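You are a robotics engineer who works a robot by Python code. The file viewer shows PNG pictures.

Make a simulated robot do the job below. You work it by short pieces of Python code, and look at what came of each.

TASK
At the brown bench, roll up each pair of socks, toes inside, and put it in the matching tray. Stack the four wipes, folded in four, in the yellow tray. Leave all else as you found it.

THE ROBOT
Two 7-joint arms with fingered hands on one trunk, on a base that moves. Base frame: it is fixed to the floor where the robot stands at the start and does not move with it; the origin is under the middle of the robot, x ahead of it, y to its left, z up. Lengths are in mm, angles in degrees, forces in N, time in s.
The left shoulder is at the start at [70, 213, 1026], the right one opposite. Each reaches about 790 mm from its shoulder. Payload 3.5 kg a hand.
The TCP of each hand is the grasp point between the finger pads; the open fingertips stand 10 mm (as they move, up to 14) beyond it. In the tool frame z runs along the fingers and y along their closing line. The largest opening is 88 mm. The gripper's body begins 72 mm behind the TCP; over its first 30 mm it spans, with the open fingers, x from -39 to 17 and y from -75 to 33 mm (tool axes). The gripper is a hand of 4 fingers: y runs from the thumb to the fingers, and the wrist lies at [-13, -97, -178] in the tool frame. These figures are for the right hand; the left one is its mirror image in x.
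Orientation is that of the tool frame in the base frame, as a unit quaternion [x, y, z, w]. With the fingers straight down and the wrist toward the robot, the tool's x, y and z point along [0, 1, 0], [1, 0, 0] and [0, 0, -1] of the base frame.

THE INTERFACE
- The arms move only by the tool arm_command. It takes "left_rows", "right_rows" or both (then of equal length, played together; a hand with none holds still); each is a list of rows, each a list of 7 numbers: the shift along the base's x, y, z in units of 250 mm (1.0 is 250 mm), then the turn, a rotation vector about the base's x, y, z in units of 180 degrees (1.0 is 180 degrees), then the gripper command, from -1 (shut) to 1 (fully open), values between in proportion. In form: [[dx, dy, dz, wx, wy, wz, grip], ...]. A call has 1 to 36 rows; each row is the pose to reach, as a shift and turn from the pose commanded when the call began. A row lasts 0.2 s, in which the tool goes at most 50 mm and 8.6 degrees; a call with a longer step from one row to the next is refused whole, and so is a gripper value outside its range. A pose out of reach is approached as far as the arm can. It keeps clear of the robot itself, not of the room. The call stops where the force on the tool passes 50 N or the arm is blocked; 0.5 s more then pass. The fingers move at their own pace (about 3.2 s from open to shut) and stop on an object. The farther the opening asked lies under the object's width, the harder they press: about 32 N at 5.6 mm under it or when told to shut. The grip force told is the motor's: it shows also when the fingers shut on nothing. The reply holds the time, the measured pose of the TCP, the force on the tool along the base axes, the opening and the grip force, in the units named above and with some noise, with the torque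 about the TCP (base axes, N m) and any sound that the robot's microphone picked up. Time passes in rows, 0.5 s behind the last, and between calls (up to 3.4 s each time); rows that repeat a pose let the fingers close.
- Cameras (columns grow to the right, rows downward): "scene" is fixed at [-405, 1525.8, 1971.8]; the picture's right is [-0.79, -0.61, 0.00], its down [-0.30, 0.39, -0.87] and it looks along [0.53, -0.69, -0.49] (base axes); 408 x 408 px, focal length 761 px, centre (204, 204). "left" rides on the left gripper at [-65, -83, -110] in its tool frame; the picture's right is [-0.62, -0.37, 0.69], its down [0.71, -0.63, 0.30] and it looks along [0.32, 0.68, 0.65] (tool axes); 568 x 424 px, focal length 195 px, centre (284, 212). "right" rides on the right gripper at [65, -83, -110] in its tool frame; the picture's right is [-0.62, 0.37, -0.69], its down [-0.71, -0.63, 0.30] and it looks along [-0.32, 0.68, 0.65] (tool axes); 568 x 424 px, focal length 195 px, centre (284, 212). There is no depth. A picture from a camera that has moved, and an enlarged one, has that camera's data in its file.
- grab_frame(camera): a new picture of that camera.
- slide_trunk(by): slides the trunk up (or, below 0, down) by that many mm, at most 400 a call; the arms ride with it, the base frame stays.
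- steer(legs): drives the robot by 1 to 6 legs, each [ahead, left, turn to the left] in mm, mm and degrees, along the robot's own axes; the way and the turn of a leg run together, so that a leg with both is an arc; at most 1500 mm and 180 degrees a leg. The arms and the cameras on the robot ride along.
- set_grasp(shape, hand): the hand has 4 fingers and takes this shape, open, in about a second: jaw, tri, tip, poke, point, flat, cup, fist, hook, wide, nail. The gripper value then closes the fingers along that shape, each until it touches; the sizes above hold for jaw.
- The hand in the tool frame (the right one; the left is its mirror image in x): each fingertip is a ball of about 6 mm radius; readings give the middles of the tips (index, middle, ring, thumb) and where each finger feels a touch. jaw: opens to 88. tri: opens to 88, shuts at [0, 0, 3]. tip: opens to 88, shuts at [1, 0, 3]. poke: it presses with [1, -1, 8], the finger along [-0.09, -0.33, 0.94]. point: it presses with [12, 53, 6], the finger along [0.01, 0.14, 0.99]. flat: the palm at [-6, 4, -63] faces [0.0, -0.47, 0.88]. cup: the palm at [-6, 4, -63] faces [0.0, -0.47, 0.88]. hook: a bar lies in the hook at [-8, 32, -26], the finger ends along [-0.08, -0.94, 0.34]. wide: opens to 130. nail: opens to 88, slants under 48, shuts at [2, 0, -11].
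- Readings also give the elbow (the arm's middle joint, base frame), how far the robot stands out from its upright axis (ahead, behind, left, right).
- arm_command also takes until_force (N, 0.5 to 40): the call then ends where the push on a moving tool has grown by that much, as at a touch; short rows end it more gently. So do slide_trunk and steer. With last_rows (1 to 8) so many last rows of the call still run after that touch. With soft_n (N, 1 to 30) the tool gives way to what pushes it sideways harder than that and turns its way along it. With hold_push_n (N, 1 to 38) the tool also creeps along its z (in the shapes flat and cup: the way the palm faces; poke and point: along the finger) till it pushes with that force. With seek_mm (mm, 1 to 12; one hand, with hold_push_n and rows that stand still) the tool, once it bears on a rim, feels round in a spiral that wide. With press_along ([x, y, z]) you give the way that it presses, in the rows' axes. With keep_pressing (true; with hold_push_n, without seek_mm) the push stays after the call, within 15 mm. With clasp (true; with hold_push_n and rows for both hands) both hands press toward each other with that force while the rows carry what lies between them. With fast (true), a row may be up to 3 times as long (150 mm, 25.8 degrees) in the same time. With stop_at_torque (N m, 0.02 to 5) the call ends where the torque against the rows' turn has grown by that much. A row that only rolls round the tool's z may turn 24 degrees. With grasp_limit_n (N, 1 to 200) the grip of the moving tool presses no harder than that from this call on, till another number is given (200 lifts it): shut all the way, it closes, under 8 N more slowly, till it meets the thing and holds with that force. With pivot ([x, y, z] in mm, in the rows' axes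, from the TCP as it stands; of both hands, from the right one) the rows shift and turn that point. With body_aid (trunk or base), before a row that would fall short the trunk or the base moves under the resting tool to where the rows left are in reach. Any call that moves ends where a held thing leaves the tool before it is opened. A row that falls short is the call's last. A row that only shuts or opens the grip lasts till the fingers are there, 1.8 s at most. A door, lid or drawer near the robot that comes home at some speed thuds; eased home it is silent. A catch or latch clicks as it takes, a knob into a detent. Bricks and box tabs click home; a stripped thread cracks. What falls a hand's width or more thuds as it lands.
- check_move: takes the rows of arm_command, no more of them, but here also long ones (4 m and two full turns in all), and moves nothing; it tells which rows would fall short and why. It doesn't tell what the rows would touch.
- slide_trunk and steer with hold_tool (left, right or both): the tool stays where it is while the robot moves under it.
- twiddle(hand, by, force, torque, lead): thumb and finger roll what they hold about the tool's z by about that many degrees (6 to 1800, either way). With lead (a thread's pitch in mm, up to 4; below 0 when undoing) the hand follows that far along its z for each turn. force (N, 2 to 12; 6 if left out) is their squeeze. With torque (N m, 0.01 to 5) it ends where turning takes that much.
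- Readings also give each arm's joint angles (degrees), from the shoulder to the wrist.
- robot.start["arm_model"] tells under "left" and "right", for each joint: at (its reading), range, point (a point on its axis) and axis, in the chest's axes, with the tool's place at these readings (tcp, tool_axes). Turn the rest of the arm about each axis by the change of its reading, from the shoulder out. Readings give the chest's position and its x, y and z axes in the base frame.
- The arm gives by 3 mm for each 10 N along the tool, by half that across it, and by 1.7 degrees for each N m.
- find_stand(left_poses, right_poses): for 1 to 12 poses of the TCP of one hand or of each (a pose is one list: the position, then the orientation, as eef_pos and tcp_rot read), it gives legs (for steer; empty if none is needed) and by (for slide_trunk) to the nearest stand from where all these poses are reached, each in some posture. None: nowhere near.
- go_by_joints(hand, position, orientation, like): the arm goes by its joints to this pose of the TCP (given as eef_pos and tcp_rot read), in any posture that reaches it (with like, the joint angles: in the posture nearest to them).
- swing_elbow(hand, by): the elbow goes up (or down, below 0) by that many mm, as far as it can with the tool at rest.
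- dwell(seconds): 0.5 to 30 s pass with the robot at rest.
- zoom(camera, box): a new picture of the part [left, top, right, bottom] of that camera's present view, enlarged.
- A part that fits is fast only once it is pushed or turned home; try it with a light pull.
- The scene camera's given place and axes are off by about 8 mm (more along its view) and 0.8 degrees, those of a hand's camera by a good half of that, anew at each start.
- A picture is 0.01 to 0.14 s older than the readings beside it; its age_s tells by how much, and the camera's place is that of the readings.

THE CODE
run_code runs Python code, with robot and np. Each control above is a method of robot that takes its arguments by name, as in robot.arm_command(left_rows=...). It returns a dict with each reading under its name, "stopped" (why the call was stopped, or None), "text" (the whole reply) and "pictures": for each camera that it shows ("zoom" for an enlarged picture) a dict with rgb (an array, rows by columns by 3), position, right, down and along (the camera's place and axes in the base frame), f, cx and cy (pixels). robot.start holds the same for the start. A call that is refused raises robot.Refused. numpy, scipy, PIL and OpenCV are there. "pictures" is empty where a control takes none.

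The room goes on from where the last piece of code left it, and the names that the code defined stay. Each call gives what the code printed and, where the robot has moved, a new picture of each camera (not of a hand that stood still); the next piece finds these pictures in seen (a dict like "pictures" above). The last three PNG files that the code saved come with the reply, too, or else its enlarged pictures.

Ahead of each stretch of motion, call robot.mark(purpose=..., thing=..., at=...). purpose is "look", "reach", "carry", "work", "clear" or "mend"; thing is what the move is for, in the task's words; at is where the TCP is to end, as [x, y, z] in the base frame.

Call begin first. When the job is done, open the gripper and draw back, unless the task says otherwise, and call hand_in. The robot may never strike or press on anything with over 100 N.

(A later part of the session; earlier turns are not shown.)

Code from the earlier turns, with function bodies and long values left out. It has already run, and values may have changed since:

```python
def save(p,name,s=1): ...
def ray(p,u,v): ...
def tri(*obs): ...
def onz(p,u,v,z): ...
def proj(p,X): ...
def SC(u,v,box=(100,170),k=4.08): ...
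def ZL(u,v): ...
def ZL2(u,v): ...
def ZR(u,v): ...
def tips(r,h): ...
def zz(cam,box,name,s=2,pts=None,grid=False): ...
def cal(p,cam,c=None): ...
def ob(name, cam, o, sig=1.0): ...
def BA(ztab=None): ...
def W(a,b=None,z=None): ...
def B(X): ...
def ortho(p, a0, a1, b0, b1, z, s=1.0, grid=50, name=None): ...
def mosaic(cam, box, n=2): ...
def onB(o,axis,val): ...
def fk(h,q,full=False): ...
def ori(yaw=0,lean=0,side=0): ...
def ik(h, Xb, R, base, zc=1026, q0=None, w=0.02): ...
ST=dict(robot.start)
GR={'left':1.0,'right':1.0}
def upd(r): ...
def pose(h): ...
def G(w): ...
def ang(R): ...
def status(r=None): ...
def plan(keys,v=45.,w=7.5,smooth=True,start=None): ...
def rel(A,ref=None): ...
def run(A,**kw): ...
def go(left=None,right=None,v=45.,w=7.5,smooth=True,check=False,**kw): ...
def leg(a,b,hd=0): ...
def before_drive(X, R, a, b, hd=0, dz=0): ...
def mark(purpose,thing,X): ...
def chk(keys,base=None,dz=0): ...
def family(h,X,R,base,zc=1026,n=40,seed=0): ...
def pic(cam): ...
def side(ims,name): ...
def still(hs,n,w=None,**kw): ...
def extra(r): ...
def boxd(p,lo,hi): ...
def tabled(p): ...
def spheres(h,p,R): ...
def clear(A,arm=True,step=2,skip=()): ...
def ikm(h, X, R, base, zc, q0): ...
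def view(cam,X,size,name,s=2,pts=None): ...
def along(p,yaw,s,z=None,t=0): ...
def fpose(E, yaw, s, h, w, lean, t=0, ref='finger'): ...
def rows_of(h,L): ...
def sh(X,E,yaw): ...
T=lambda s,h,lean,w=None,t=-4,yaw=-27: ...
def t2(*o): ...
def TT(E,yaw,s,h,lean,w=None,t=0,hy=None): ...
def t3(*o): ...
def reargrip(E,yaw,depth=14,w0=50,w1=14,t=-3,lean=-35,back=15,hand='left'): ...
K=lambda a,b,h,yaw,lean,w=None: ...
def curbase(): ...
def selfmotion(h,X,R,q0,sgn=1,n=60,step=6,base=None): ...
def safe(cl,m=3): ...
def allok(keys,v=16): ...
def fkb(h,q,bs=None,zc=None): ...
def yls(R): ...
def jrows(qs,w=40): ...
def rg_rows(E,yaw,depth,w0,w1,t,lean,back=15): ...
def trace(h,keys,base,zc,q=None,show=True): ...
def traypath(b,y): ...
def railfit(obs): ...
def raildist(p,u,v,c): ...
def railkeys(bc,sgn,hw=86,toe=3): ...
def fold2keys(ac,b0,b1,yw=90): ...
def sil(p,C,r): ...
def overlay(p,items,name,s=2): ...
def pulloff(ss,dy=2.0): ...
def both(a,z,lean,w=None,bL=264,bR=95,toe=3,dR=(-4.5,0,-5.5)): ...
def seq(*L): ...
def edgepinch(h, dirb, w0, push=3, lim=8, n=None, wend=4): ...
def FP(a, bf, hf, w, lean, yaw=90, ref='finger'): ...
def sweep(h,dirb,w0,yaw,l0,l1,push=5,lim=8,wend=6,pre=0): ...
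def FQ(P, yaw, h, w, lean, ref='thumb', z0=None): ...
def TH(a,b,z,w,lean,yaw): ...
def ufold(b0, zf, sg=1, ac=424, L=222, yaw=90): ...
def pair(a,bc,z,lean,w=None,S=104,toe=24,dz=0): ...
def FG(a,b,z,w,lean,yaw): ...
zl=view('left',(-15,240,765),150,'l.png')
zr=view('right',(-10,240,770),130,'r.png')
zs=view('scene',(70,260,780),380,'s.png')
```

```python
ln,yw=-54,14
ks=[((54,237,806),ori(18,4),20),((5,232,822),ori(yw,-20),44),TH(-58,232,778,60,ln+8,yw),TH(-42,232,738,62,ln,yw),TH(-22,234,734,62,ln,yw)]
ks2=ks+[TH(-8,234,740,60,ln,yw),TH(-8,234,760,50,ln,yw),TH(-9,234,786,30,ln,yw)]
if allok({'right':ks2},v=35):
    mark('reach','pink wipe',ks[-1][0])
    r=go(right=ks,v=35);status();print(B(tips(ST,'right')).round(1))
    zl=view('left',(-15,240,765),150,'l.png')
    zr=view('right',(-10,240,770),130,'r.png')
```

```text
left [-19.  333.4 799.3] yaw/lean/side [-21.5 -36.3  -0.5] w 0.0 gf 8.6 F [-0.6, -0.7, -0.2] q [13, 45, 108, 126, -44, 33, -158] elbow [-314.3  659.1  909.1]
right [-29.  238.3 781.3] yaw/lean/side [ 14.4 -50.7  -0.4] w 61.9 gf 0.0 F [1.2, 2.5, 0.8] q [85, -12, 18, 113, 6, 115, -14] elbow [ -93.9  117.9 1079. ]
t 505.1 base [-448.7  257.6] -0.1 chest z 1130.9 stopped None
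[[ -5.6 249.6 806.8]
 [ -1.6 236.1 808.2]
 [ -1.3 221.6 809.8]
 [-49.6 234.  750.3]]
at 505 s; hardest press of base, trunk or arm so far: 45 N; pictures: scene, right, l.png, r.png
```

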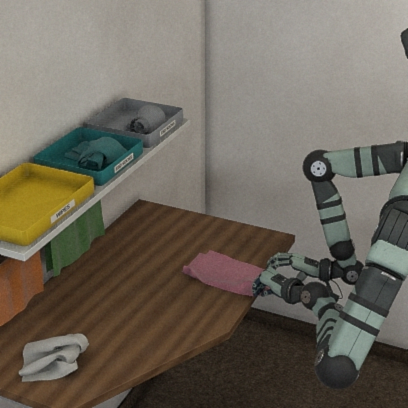

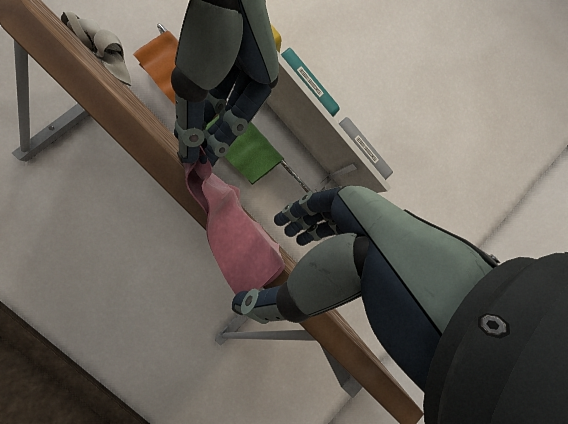

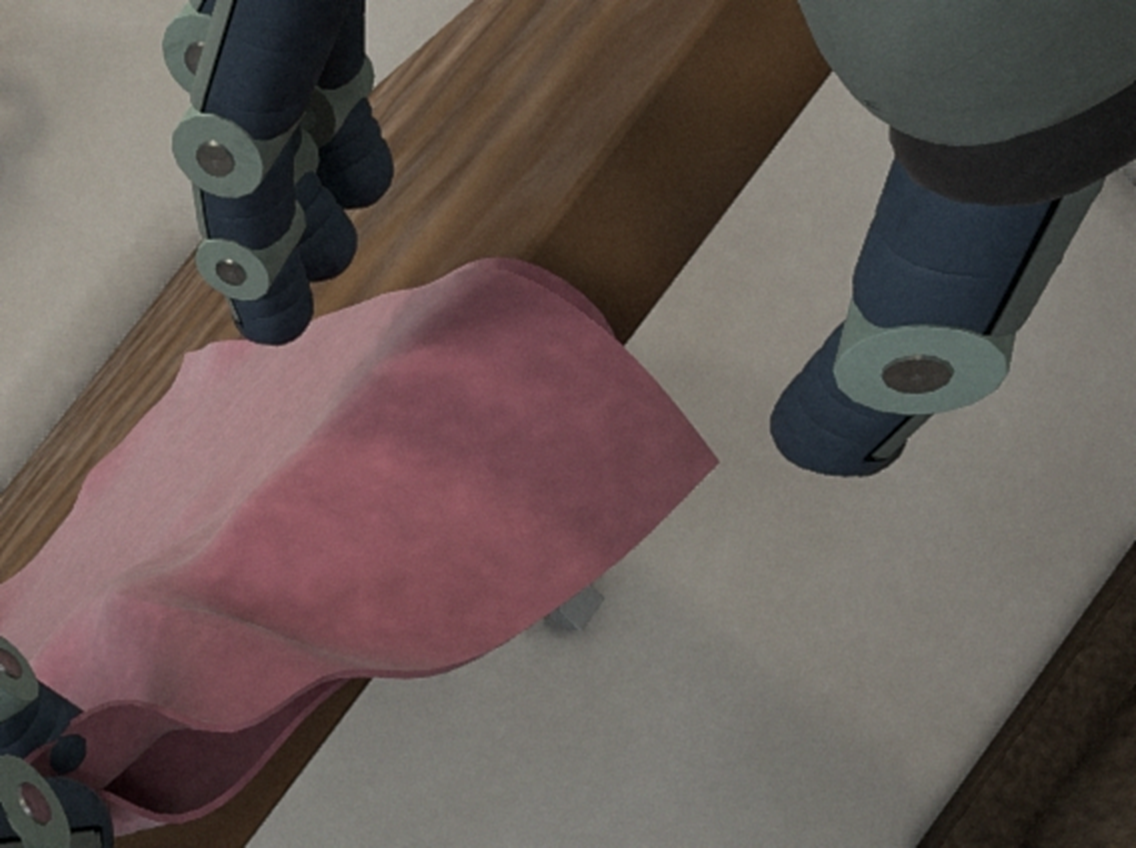

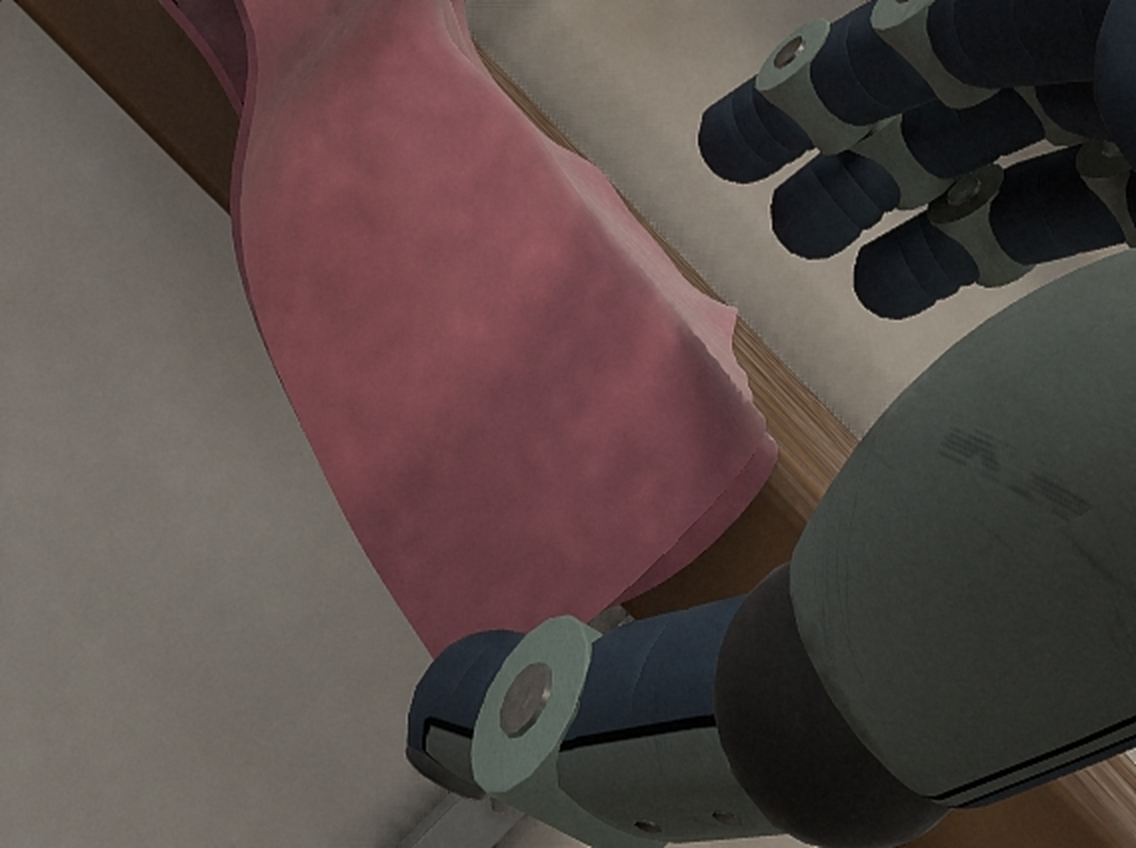

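```python
mark('reach','pink wipe',B(pose('right')[0]))
r=upd(robot.swing_elbow(hand='right',by=-190));status();print(B(tips(ST,'right')).round(1))
zl=view('left',(-15,240,765),150,'l.png')
zr=view('right',(-10,240,770),130,'r.png')
```

```text
left [-18.9 333.  799.5] yaw/lean/side [-21.5 -36.3  -0.5] w 0.0 gf 7.9 F [-0.4, -1.0, -0.4] q [13, 45, 108, 126, -44, 33, -158] elbow [-314.3  659.1  910. ]
right [-28.8 237.7 781. ] yaw/lean/side [ 14.5 -50.8  -0.3] w 62.5 gf 0.1 F [1.2, 2.7, 1.0] q [85, -12, 18, 113, 6, 115, -14] elbow [ -93.9  117.9 1079. ]
t 505.6 base [-448.6  257.7] -0.1 chest z 1130.9 stopped None
[[ -5.5 249.1 806.5]
 [ -1.5 235.5 807.9]
 [ -1.2 221.1 809.5]
 [-49.4 233.4 750. ]]
at 506 s; hardest press of base, trunk or arm so far: 45 N; pictures: scene, l.png, r.png
```

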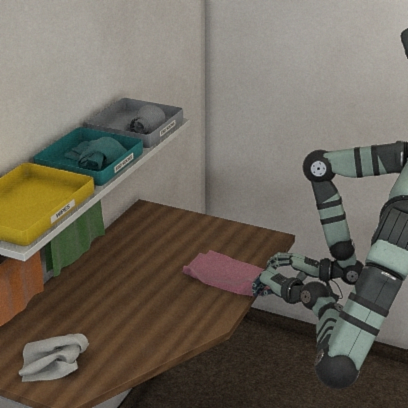

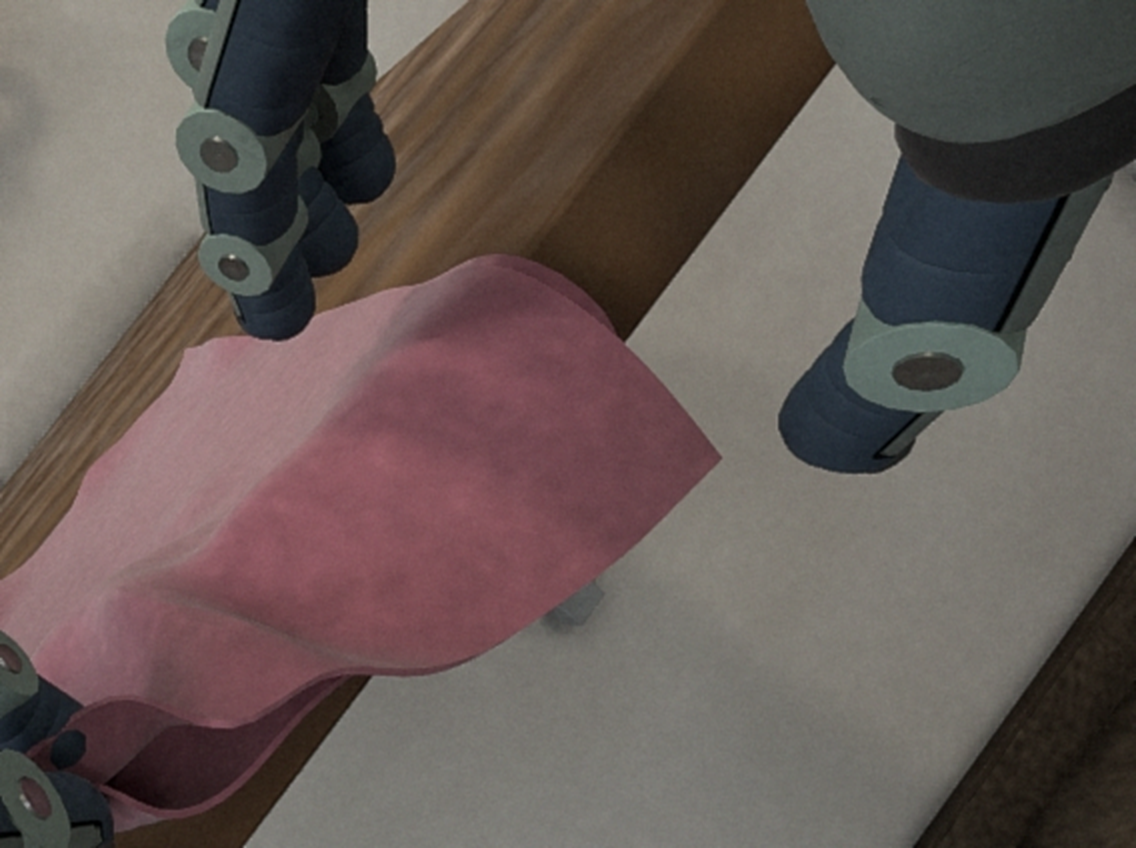

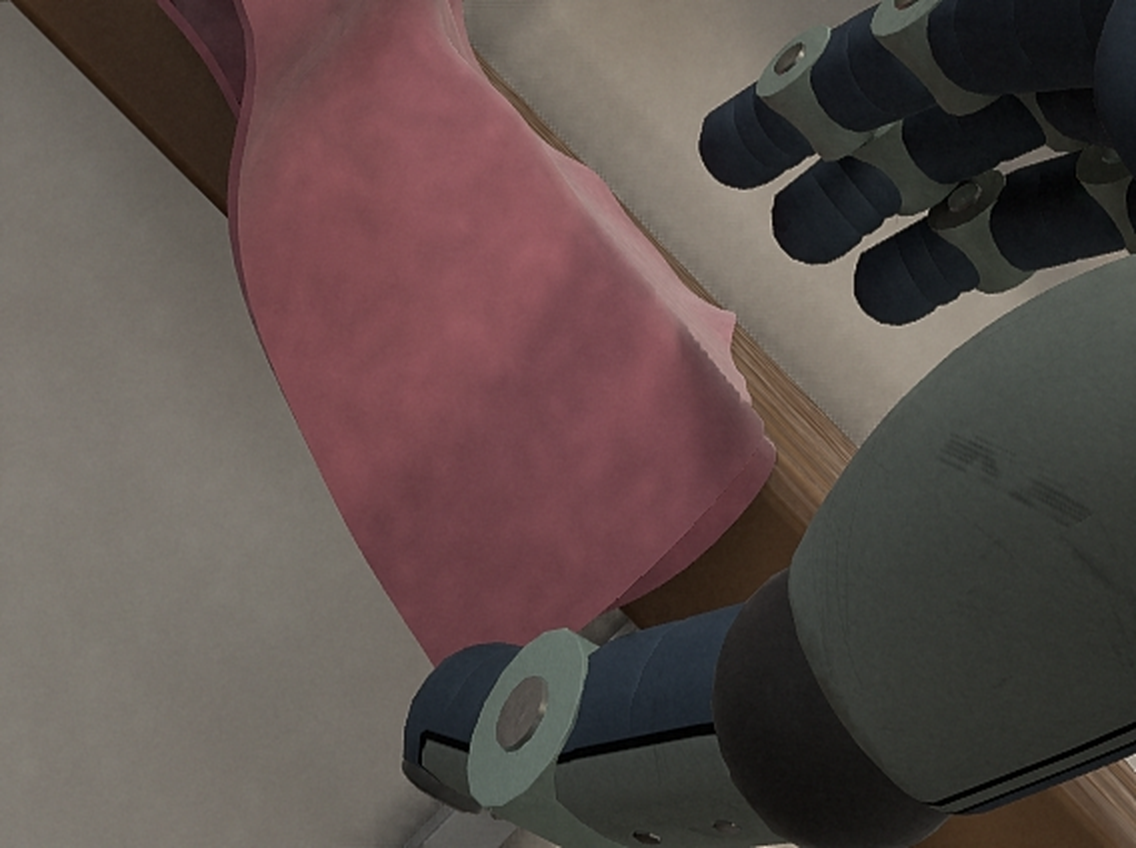

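```python
print([l for l in r['text'].split('\n') if 'elbow' in l or 'stop' in l])
bs,zc=curbase();q0=np.array(ST['right_joint angles'])
tg=FG(-5,236,812,72,-52,14)
for qs in ([85,-12,18,113,6,115,-14],[65,10,50,113,-10,100,-40],[45,25,80,113,-10,90,-70],[30,35,100,113,0,70,-100],[30,35,100,113,20,60,-130],[13,45,108,126,45,33,158],[13,45,108,126,-45,33,-158]):
    q,e,pts=ik('right',tg[0],tg[1],bs,zc,qs)
    P=np.array([fkb('right',q0+(q-q0)*t)[0] for t in np.linspace(0,1,9)])
    print(q,e,'elbow',pts[3].round(),'dev',(P-np.linspace(P[0],P[-1],9))[4].round())
```

```text
['left_elbow: [137.1, 407.0, 910.0]', 'right_elbow: [476.1, -69.0, 1079.0]', 'stops so far: 1']
[ 87. -14.  14. 114.   0. 112. -15.] 11.8 elbow [ -96.  125. 1091.] dev [-0.  0. -0.]
[ 87. -14.  14. 114.   0. 112. -15.] 11.8 elbow [ -96.  125. 1091.] dev [-0.  0. -0.]
[ 87. -14.  14. 114.   0. 112. -15.] 11.8 elbow [ -96.  125. 1091.] dev [-0.  0. -0.]
[   9.   27.   98.  108.  -67.   10. -168.] 0.0 elbow [-332.  -64.  859.] dev [-185.  191.  -62.]
[   7.   27.  100.  108.  -65.    9. -169.] 0.0 elbow [-340.  -63.  858.] dev [-188.  195.  -59.]
[-24.   6. 144. 113. -23.  -2. 169.] 10.2 elbow [-476.   32.  851.] dev [-207.  300.   83.]
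[   7.   27.  100.  108.  -65.    9. -169.] 0.0 elbow [-339.  -63.  858.] dev [-188.  195.  -59.]
at 506 s; hardest press of base, trunk or arm so far: 45 N; pictures: none, as the robot has not moved
```

```python
for ln in (-46,-43,-40):
  for yw,sd in ((14,0),(4,0),(24,0)):
    w=76
    ks=[FG(12,238,803,w,ln,yw),FG(34,238,792,w,ln,yw),FG(38,238,786.5,w,ln,yw),FG(55,238,786.5,w,ln,yw),TH(-8,234,745,60,ln,yw),TH(-8,234,765,44,ln,yw),TH(-9,234,786,30,ln,yw)]
    print(ln,yw,[ik('right',k[0],k[1],bs,zc,q0)[0][5] for k in ks],[ik('right',k[0],k[1],bs,zc,q0)[1] for k in ks],chk({'right':ks})[:120])
```

```text
-46 14 [np.float64(108.0), np.float64(104.0), np.float64(103.0), np.float64(99.0), np.float64(101.0), np.float64(102.0), np.float64(104.0)] [0.0, 0.0, 0.0, 0.0, 0.0, 0.0, 0.0] every row is in reach
-46 4 [np.float64(112.0), np.float64(107.0), np.float64(106.0), np.float64(103.0), np.float64(105.0), np.float64(107.0), np.float64(108.0)] [0.1, 0.0, 0.0, 0.0, 0.0, 0.0, 0.0] every row is in reach
-46 24 [np.float64(106.0), np.float64(102.0), np.float64(101.0), np.float64(98.0), np.float64(99.0), np.float64(100.0), np.float64(101.0)] [0.0, 0.0, 0.0, 0.0, 0.0, 0.0, 0.0] every row is in reach
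-43 14 [np.float64(105.0), np.float64(101.0), np.float64(100.0), np.float64(97.0), np.float64(97.0), np.float64(99.0), np.float64(100.0)] [0.0, 0.0, 0.0, 0.0, 0.0, 0.0, 0.0] every row is in reach
-43 4 [np.float64(110.0), np.float64(105.0), np.float64(104.0), np.float64(101.0), np.float64(102.0), np.float64(104.0), np.float64(105.0)] [0.0, 0.0, 0.0, 0.0, 0.0, 0.0, 0.0] every row is in reach
-43 24 [np.float64(103.0), np.float64(99.0), np.float64(98.0), np.float64(95.0), np.float64(95.0), np.float64(96.0), np.float64(97.0)] [0.0, 0.0, 0.0, 0.1, 0.0, 0.0, 0.0] every row is in reach
-40 14 [np.float64(102.0), np.float64(98.0), np.float64(97.0), np.float64(93.0), np.float64(94.0), np.float64(95.0), np.float64(96.0)] [0.0, 0.0, 0.0, 0.0, 0.0, 0.0, 0.0] every row is in reach
-40 4 [np.float64(107.0), np.float64(102.0), np.float64(101.0), np.float64(98.0), np.float64(99.0), np.float64(100.0), np.float64(102.0)] [0.0, 0.0, 0.0, 0.0, 0.0, 0.0, 0.0] every row is in reach
-40 24 [np.float64(100.0), np.float64(96.0), np.float64(95.0), np.float64(92.0), np.float64(91.0), np.float64(92.0), np.float64(93.0)] [0.0, 0.0, 0.0, 0.1, 0.1, 0.0, 0.0] every row is in reach
at 506 s; hardest press of base, trunk or arm so far: 45 N; pictures: scene
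```

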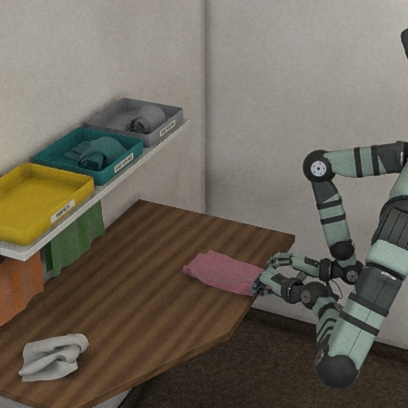

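```python
ln,yw,w=-47,17,80
ks=[FG(8,237,803,w,ln,yw),FG(18,238,795,w,ln,yw),FG(36,240,793,w,ln,yw)]
mark('reach','pink wipe',ks[-1][0])
r=go(right=ks,v=12);status();print(B(tips(ST,'right')).round(1))
r=run(rows_of('right',[FG(36,240,z,w,ln,yw) for z in (791.5,790,788.8,787.6,786.5,785.5,784.5)]),until_force=1.8);status();print(B(tips(ST,'right')).round(1))
zl=view('left',(-15,240,765),150,'l.png')
zr=view('right',(-10,240,770),130,'r.png')
```

```text
left [-18.8 333.  799.4] yaw/lean/side [-21.5 -36.3  -0.5] w 0.0 gf 7.9 F [-0.6, -0.9, -0.5] q [13, 45, 108, 126, -44, 33, -158] elbow [-314.3  659.1  910. ]
right [  3.7 230.2 761.7] yaw/lean/side [ 16.6 -46.9   0.2] w 81.0 gf 0.0 F [0.8, 2.9, 0.7] q [88, -14, 13, 109, 7, 105, -7] elbow [ -93.6  124.  1092.1]
t 506.7 base [-448.6  257.7] -0.1 chest z 1130.9 stopped None
[[ 35.5 244.6 791.4]
 [ 39.4 231.  792.6]
 [ 40.6 217.3 795.2]
 [-24.5 220.8 727.2]]
STOP: stopped in row 7 (right hand): the force on the tool changed by as much as was asked; the commanded pose now lies on the row's line, as far along as the tool got
left [-18.8 333.  799.4] yaw/lean/side [-21.5 -36.3  -0.5] w 0.0 gf 7.9 F [-0.6, -1.0, -0.3] q [13, 45, 108, 126, -44, 33, -158] elbow [-314.3  659.1  910. ]
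right [  3.2 230.  755.2] yaw/lean/side [ 17.  -46.9   0.2] w 79.6 gf 0.1 F [1.4, 2.5, 1.8] q [87, -15, 11, 108, 7, 104, -6] elbow [ -94.9  127.1 1086.9]
t 508.7 base [-448.6  257.7] -0.1 chest z 1130.9 stopped stopped in row 7 (right hand): the force on the tool changed by as much as was asked; the commanded pose now lies on the row's line, as far along as the tool got
[[ 34.7 245.  787.1]
 [ 37.8 231.7 786.7]
 [ 38.9 217.3 789.3]
 [-24.9 220.4 720.7]]
at 509 s; hardest press of base, trunk or arm so far: 45 N; pictures: scene, right, l.png, r.png
```

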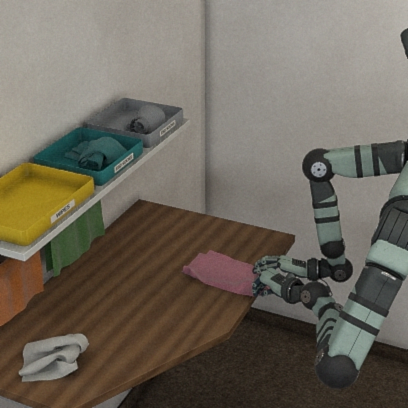

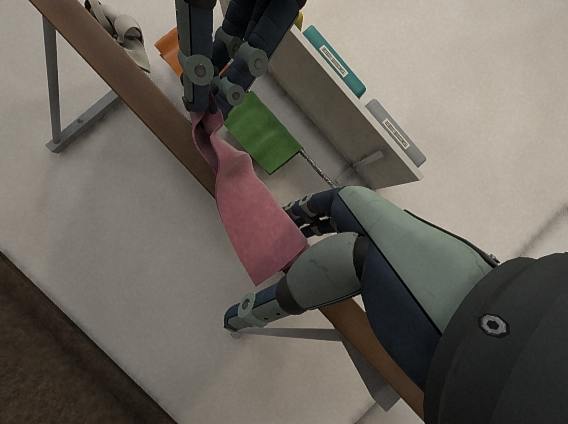

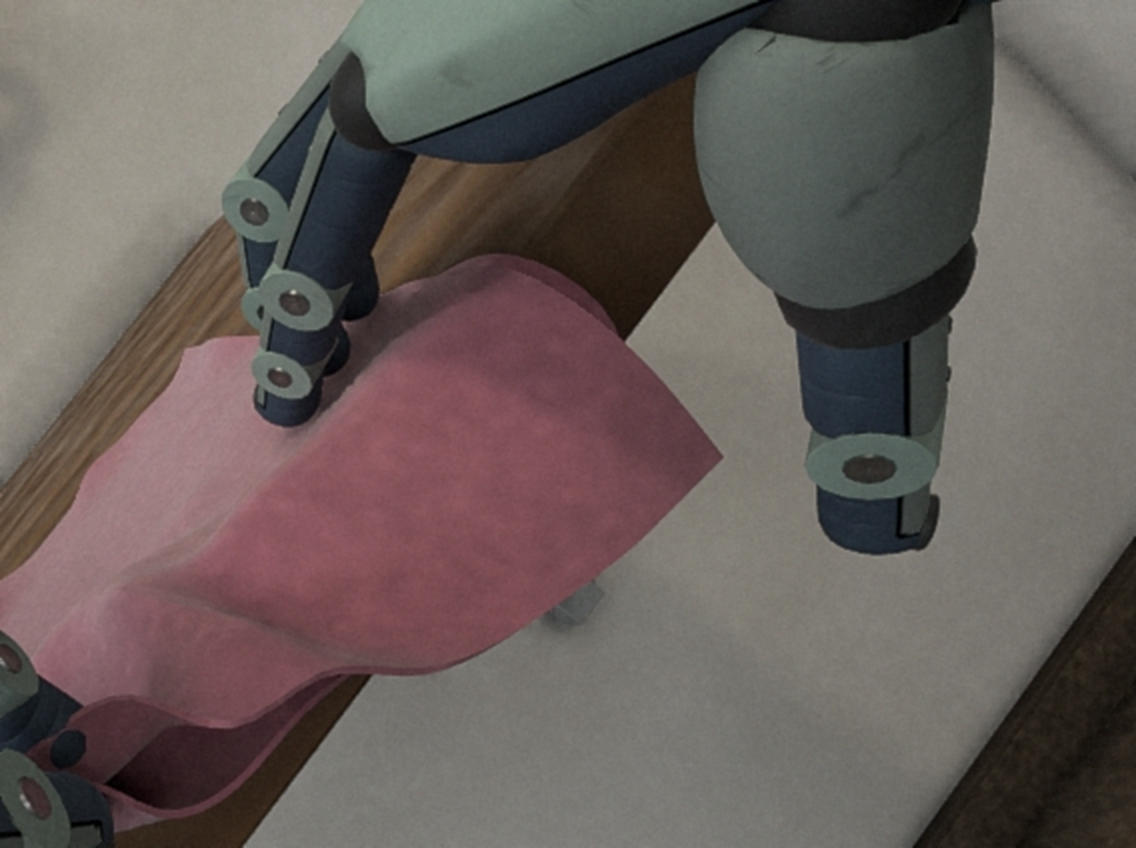

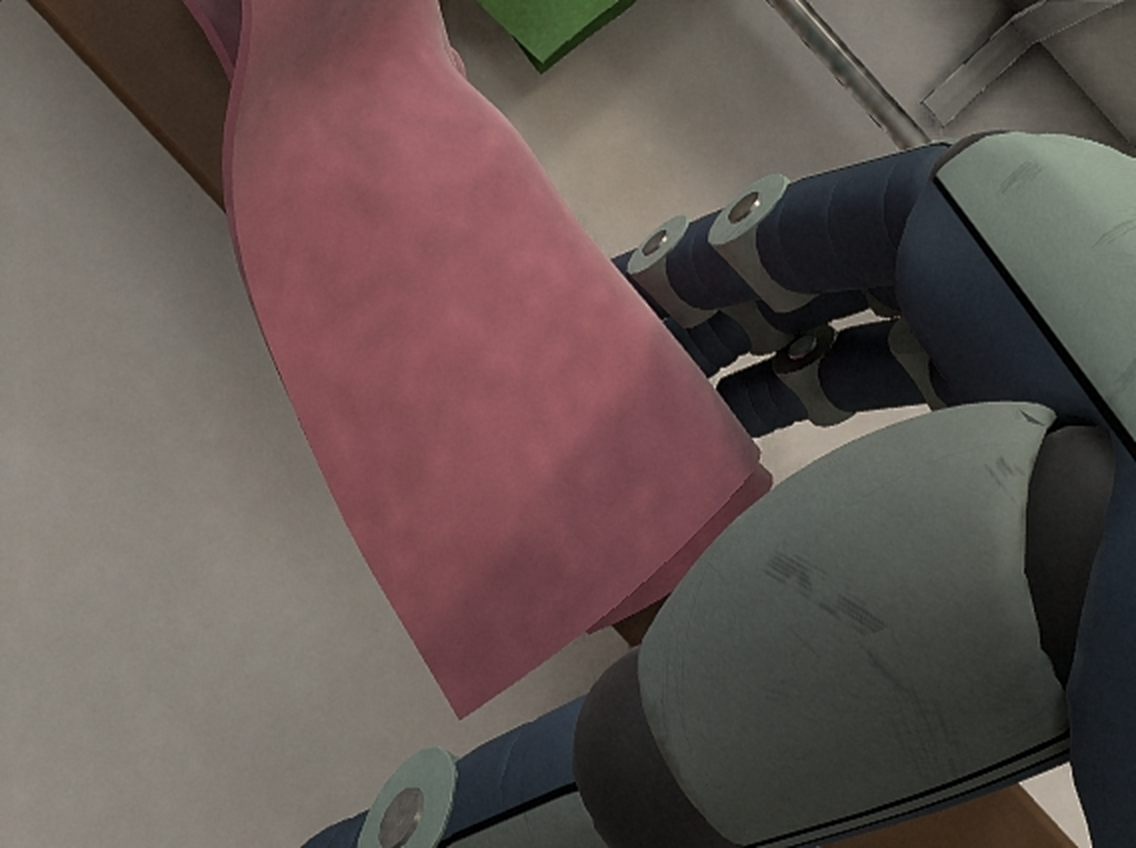

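```python
p,R=pose('right');X=B(p);pL,RL=pose('left');XL=B(pL)
ds=(0.5,4,8,12,16)
mark('work','pink wipe',(X[0]+16,X[1],X[2]))
A={'right':[(W((X[0]+d,X[1],X[2]-1.2)),R,GR['right']) for d in ds],'left':[(W((XL[0]+d*0.8,XL[1]+d*0.25,XL[2]+d*0.2)),RL,GR['left']) for d in ds]}
r=run(A);status();print(B(tips(ST,'right')).round(1))
zl=view('left',(-15,240,765),150,'l.png')
zr=view('right',(-10,240,770),130,'r.png')
```

```text
left [ -6.1 336.  802.5] yaw/lean/side [-21.5 -36.3  -0.5] w 0.0 gf 7.9 F [-0.4, -0.7, -0.1] q [16, 45, 108, 125, -42, 34, -155] elbow [-305.6  662.1  915.1]
right [ 19.2 229.8 754.9] yaw/lean/side [ 17.1 -47.3   0. ] w 80.6 gf 0.1 F [-0.6, 2.6, 4.3] q [87, -15, 10, 105, 7, 102, -5] elbow [ -94.7  128.3 1090.3]
t 510.8 base [-448.6  257.7] -0.1 chest z 1130.9 stopped None
[[ 49.4 244.6 785.6]
 [ 53.6 231.5 786.6]
 [ 54.7 217.1 789.2]
 [ -8.7 220.2 720.2]]
at 511 s; hardest press of base, trunk or arm so far: 45 N; pictures: scene, right, left, l.png, r.png
```

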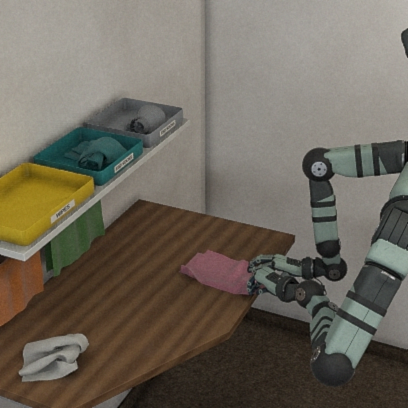

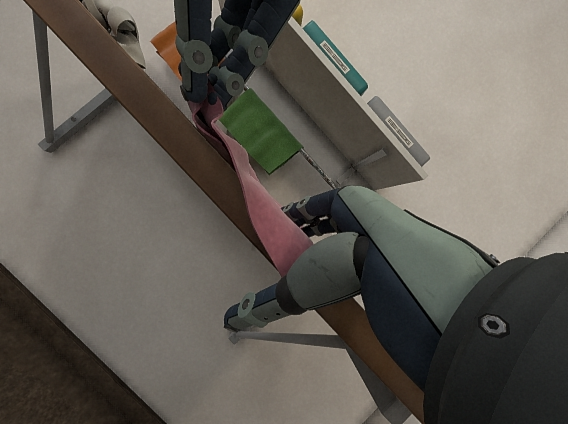

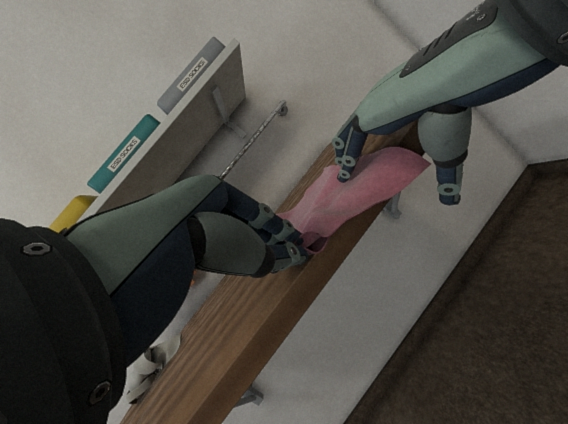

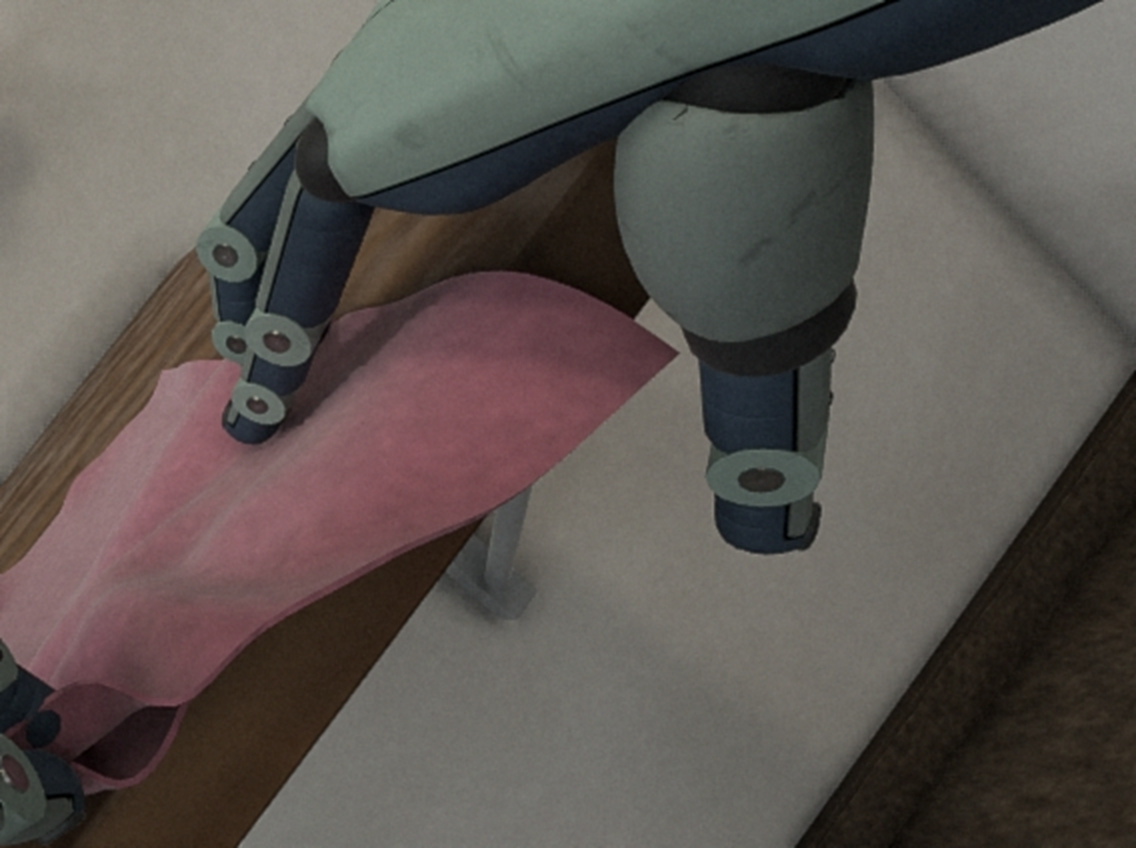

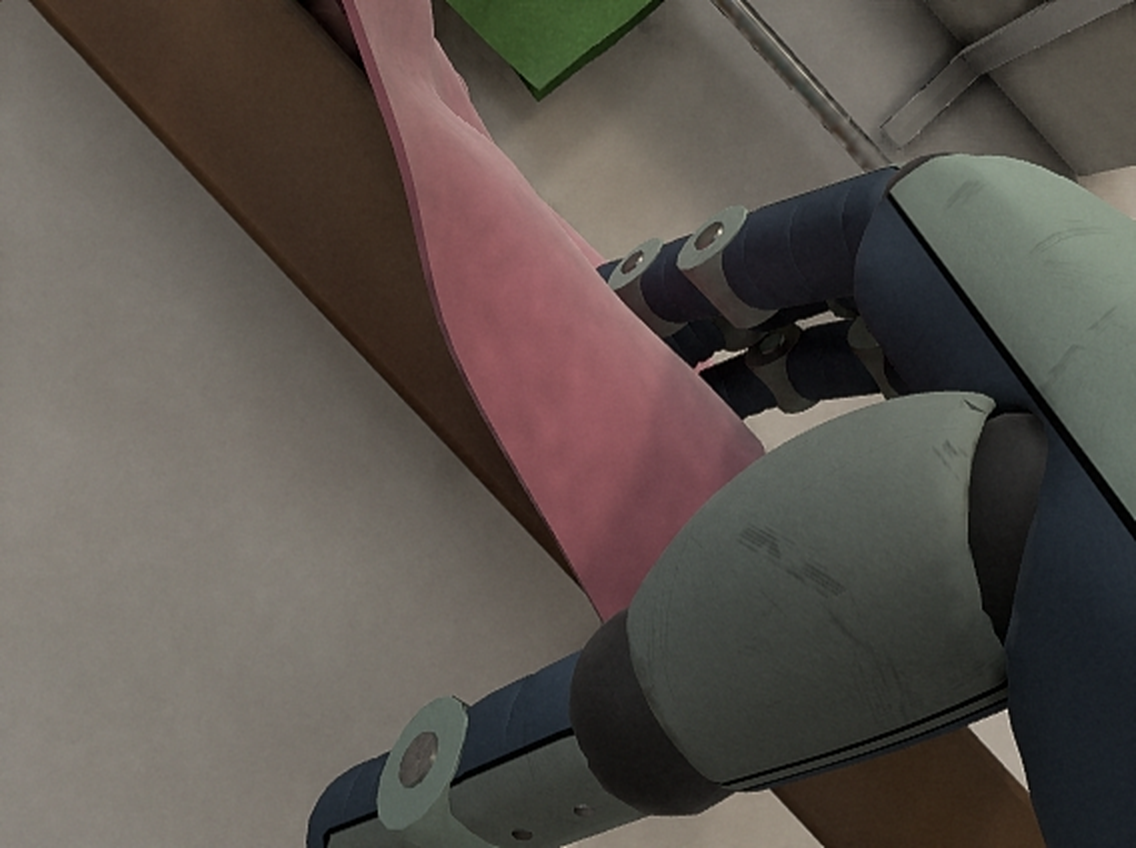

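```python
for b in (212,220,228): print(b,onB((zl,339.5,176),1,b),onB((zl,250,135),1,b))
ks=[TH(-9,222,727,78,-47,17),TH(-9,228,738,70,-49,17),TH(-8.5,229,749,62,-52,17)]
mark('reach','pink wipe',ks[-1][0])
r=go(right=ks,v=8);status();print(B(tips(ST,'right')).round(1))
zl=view('left',(-10,235,770),130,'l.png')
zr=view('right',(-10,240,770),110,'r.png')
```

```text
212 [ -7.2 212.  753. ] [  8.7 212.  780.9]
220 [-17.1 220.  759.3] [ -2.3 220.  785.3]
228 [-27.  228.  765.6] [-13.4 228.  789.6]
left [ -5.9 336.  802.7] yaw/lean/side [-21.5 -36.3  -0.5] w 0.0 gf 8.0 F [-0.5, -0.7, 0.1] q [16, 45, 108, 125, -42, 34, -155] elbow [-305.6  662.1  915.1]
right [ 11.  235.1 778.7] yaw/lean/side [ 17.2 -51.7  -0.1] w 70.2 gf 0.1 F [0.7, 2.7, 0.9] q [88, -15, 12, 108, 7, 108, -6] elbow [ -94.3  129.4 1095.1]
t 512.1 base [-448.6  257.7] -0.1 chest z 1130.9 stopped None
[[ 37.4 248.7 809.2]
 [ 39.1 233.9 807. ]
 [ 40.9 220.2 808.4]
 [ -8.  229.  748. ]]
at 512 s; hardest press of base, trunk or arm so far: 45 N; pictures: scene, right, l.png, r.png
```

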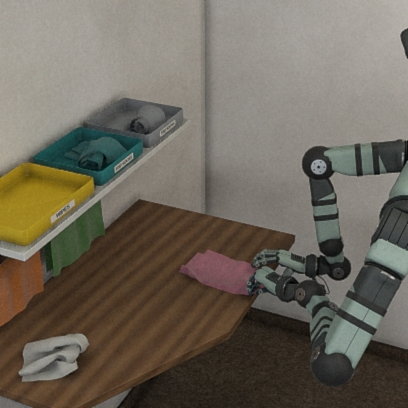

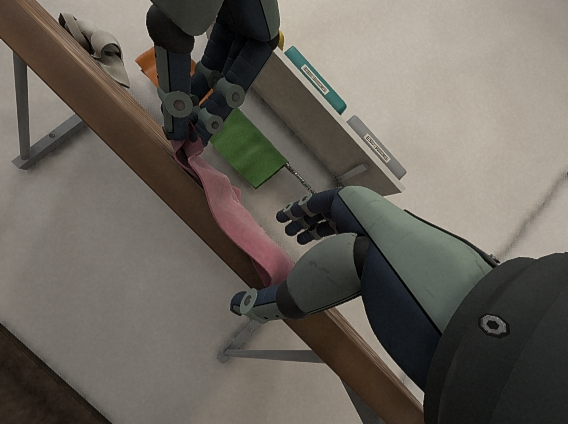

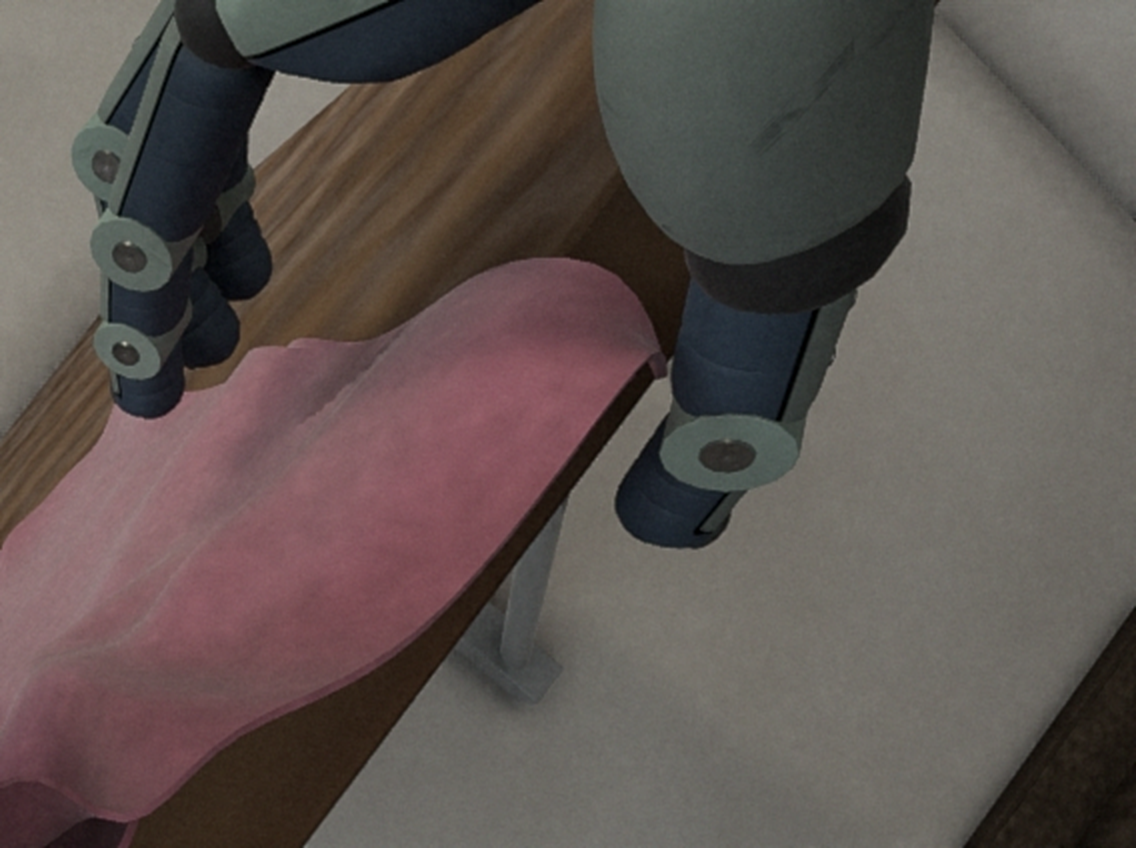

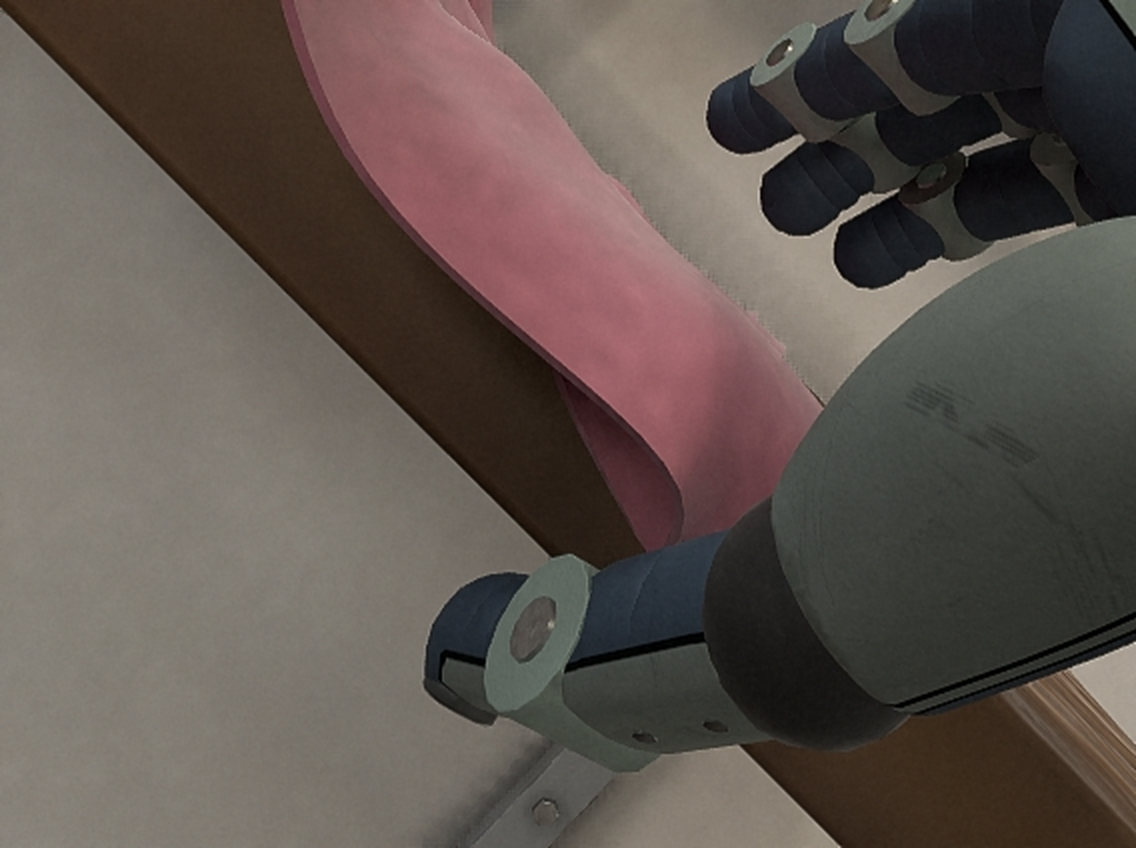

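```python
for a in (0,-6,-12,-20): print(a,[onB((zr,u/2,v/2),0,a).tolist() for u,v in [(555,375),(648,548),(680,500),(470,290),(545,548),(100,90)]])
print(t3((zl,655,352),(zr,680,505)),t3((zl,665,372),(zr,665,548)),t3((zl,440,615),(zr,400,215)))
print(B(zr['position']), t3((zl,660,510),(zr,470,650)))
```

```text
0 [[0.0, 244.4, 770.9], [0.0, 223.5, 765.2], [0.0, 224.7, 771.2], [0.0, 257.6, 770.7], [0.0, 231.6, 757.4], [0.0, 300.3, 757.5]]
-6 [[-6.0, 244.9, 771.8], [-6.0, 225.0, 766.3], [-6.0, 226.2, 772.1], [-6.0, 257.6, 771.6], [-6.0, 232.7, 758.9], [-6.0, 298.3, 759.0]]
-12 [[-12.0, 245.5, 772.7], [-12.0, 226.5, 767.5], [-12.0, 227.6, 773.0], [-12.0, 257.6, 772.5], [-12.0, 233.8, 760.4], [-12.0, 296.4, 760.5]]
-20 [[-20.0, 246.3, 773.9], [-20.0, 228.5, 769.1], [-20.0, 229.6, 774.2], [-20.0, 257.5, 773.8], [-20.0, 235.4, 762.4], [-20.0, 293.9, 762.5]]
(array([-24. , 230.1, 774.6]), [0.1, 0.1]) (array([-19.7, 227.5, 769.8]), [0.4, 0.4]) (array([-14.4, 268.3, 772.1]), [1.2, 1.2])
[-135.   257.3  791.4] (array([-3.000e-01,  2.291e+02,  7.452e+02]), [0.8, 0.8])
at 512 s; hardest press of base, trunk or arm so far: 45 N; pictures: none, as the robot has not moved
```

```python
ks=[TH(-7.5,230,757,56,-53,17),TH(-7.5,230,766,48,-53,17),TH(-8,230,774,42,-52,17)]
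mark('reach','pink wipe',ks[-1][0])
r=go(right=ks,v=5);status();print(B(tips(ST,'right')).round(1))
zl=view('left',(-10,235,775),130,'l.png')
zr=view('right',(-10,240,778),110,'r.png')
```

```text
left [ -5.8 335.8 802.7] yaw/lean/side [-21.5 -36.3  -0.5] w 0.0 gf 8.3 F [-0.4, -0.6, 0.1] q [16, 45, 108, 125, -42, 34, -155] elbow [-305.6  662.1  915.1]
right [  6.3 234.3 797.4] yaw/lean/side [ 17.1 -52.3  -0. ] w 43.7 gf 1.2 F [0.7, 2.8, 0.9] q [91, -14, 14, 112, 6, 110, -8] elbow [ -91.9  126.6 1109. ]
t 513.6 base [-448.6  257.7] -0.1 chest z 1130.9 stopped None
[[ 24.4 245.2 817. ]
 [ 26.7 231.7 817.2]
 [ 29.4 216.6 818.9]
 [ -7.5 230.5 773.3]]
at 514 s; hardest press of base, trunk or arm so far: 45 N; pictures: scene, right, l.png, r.png
```

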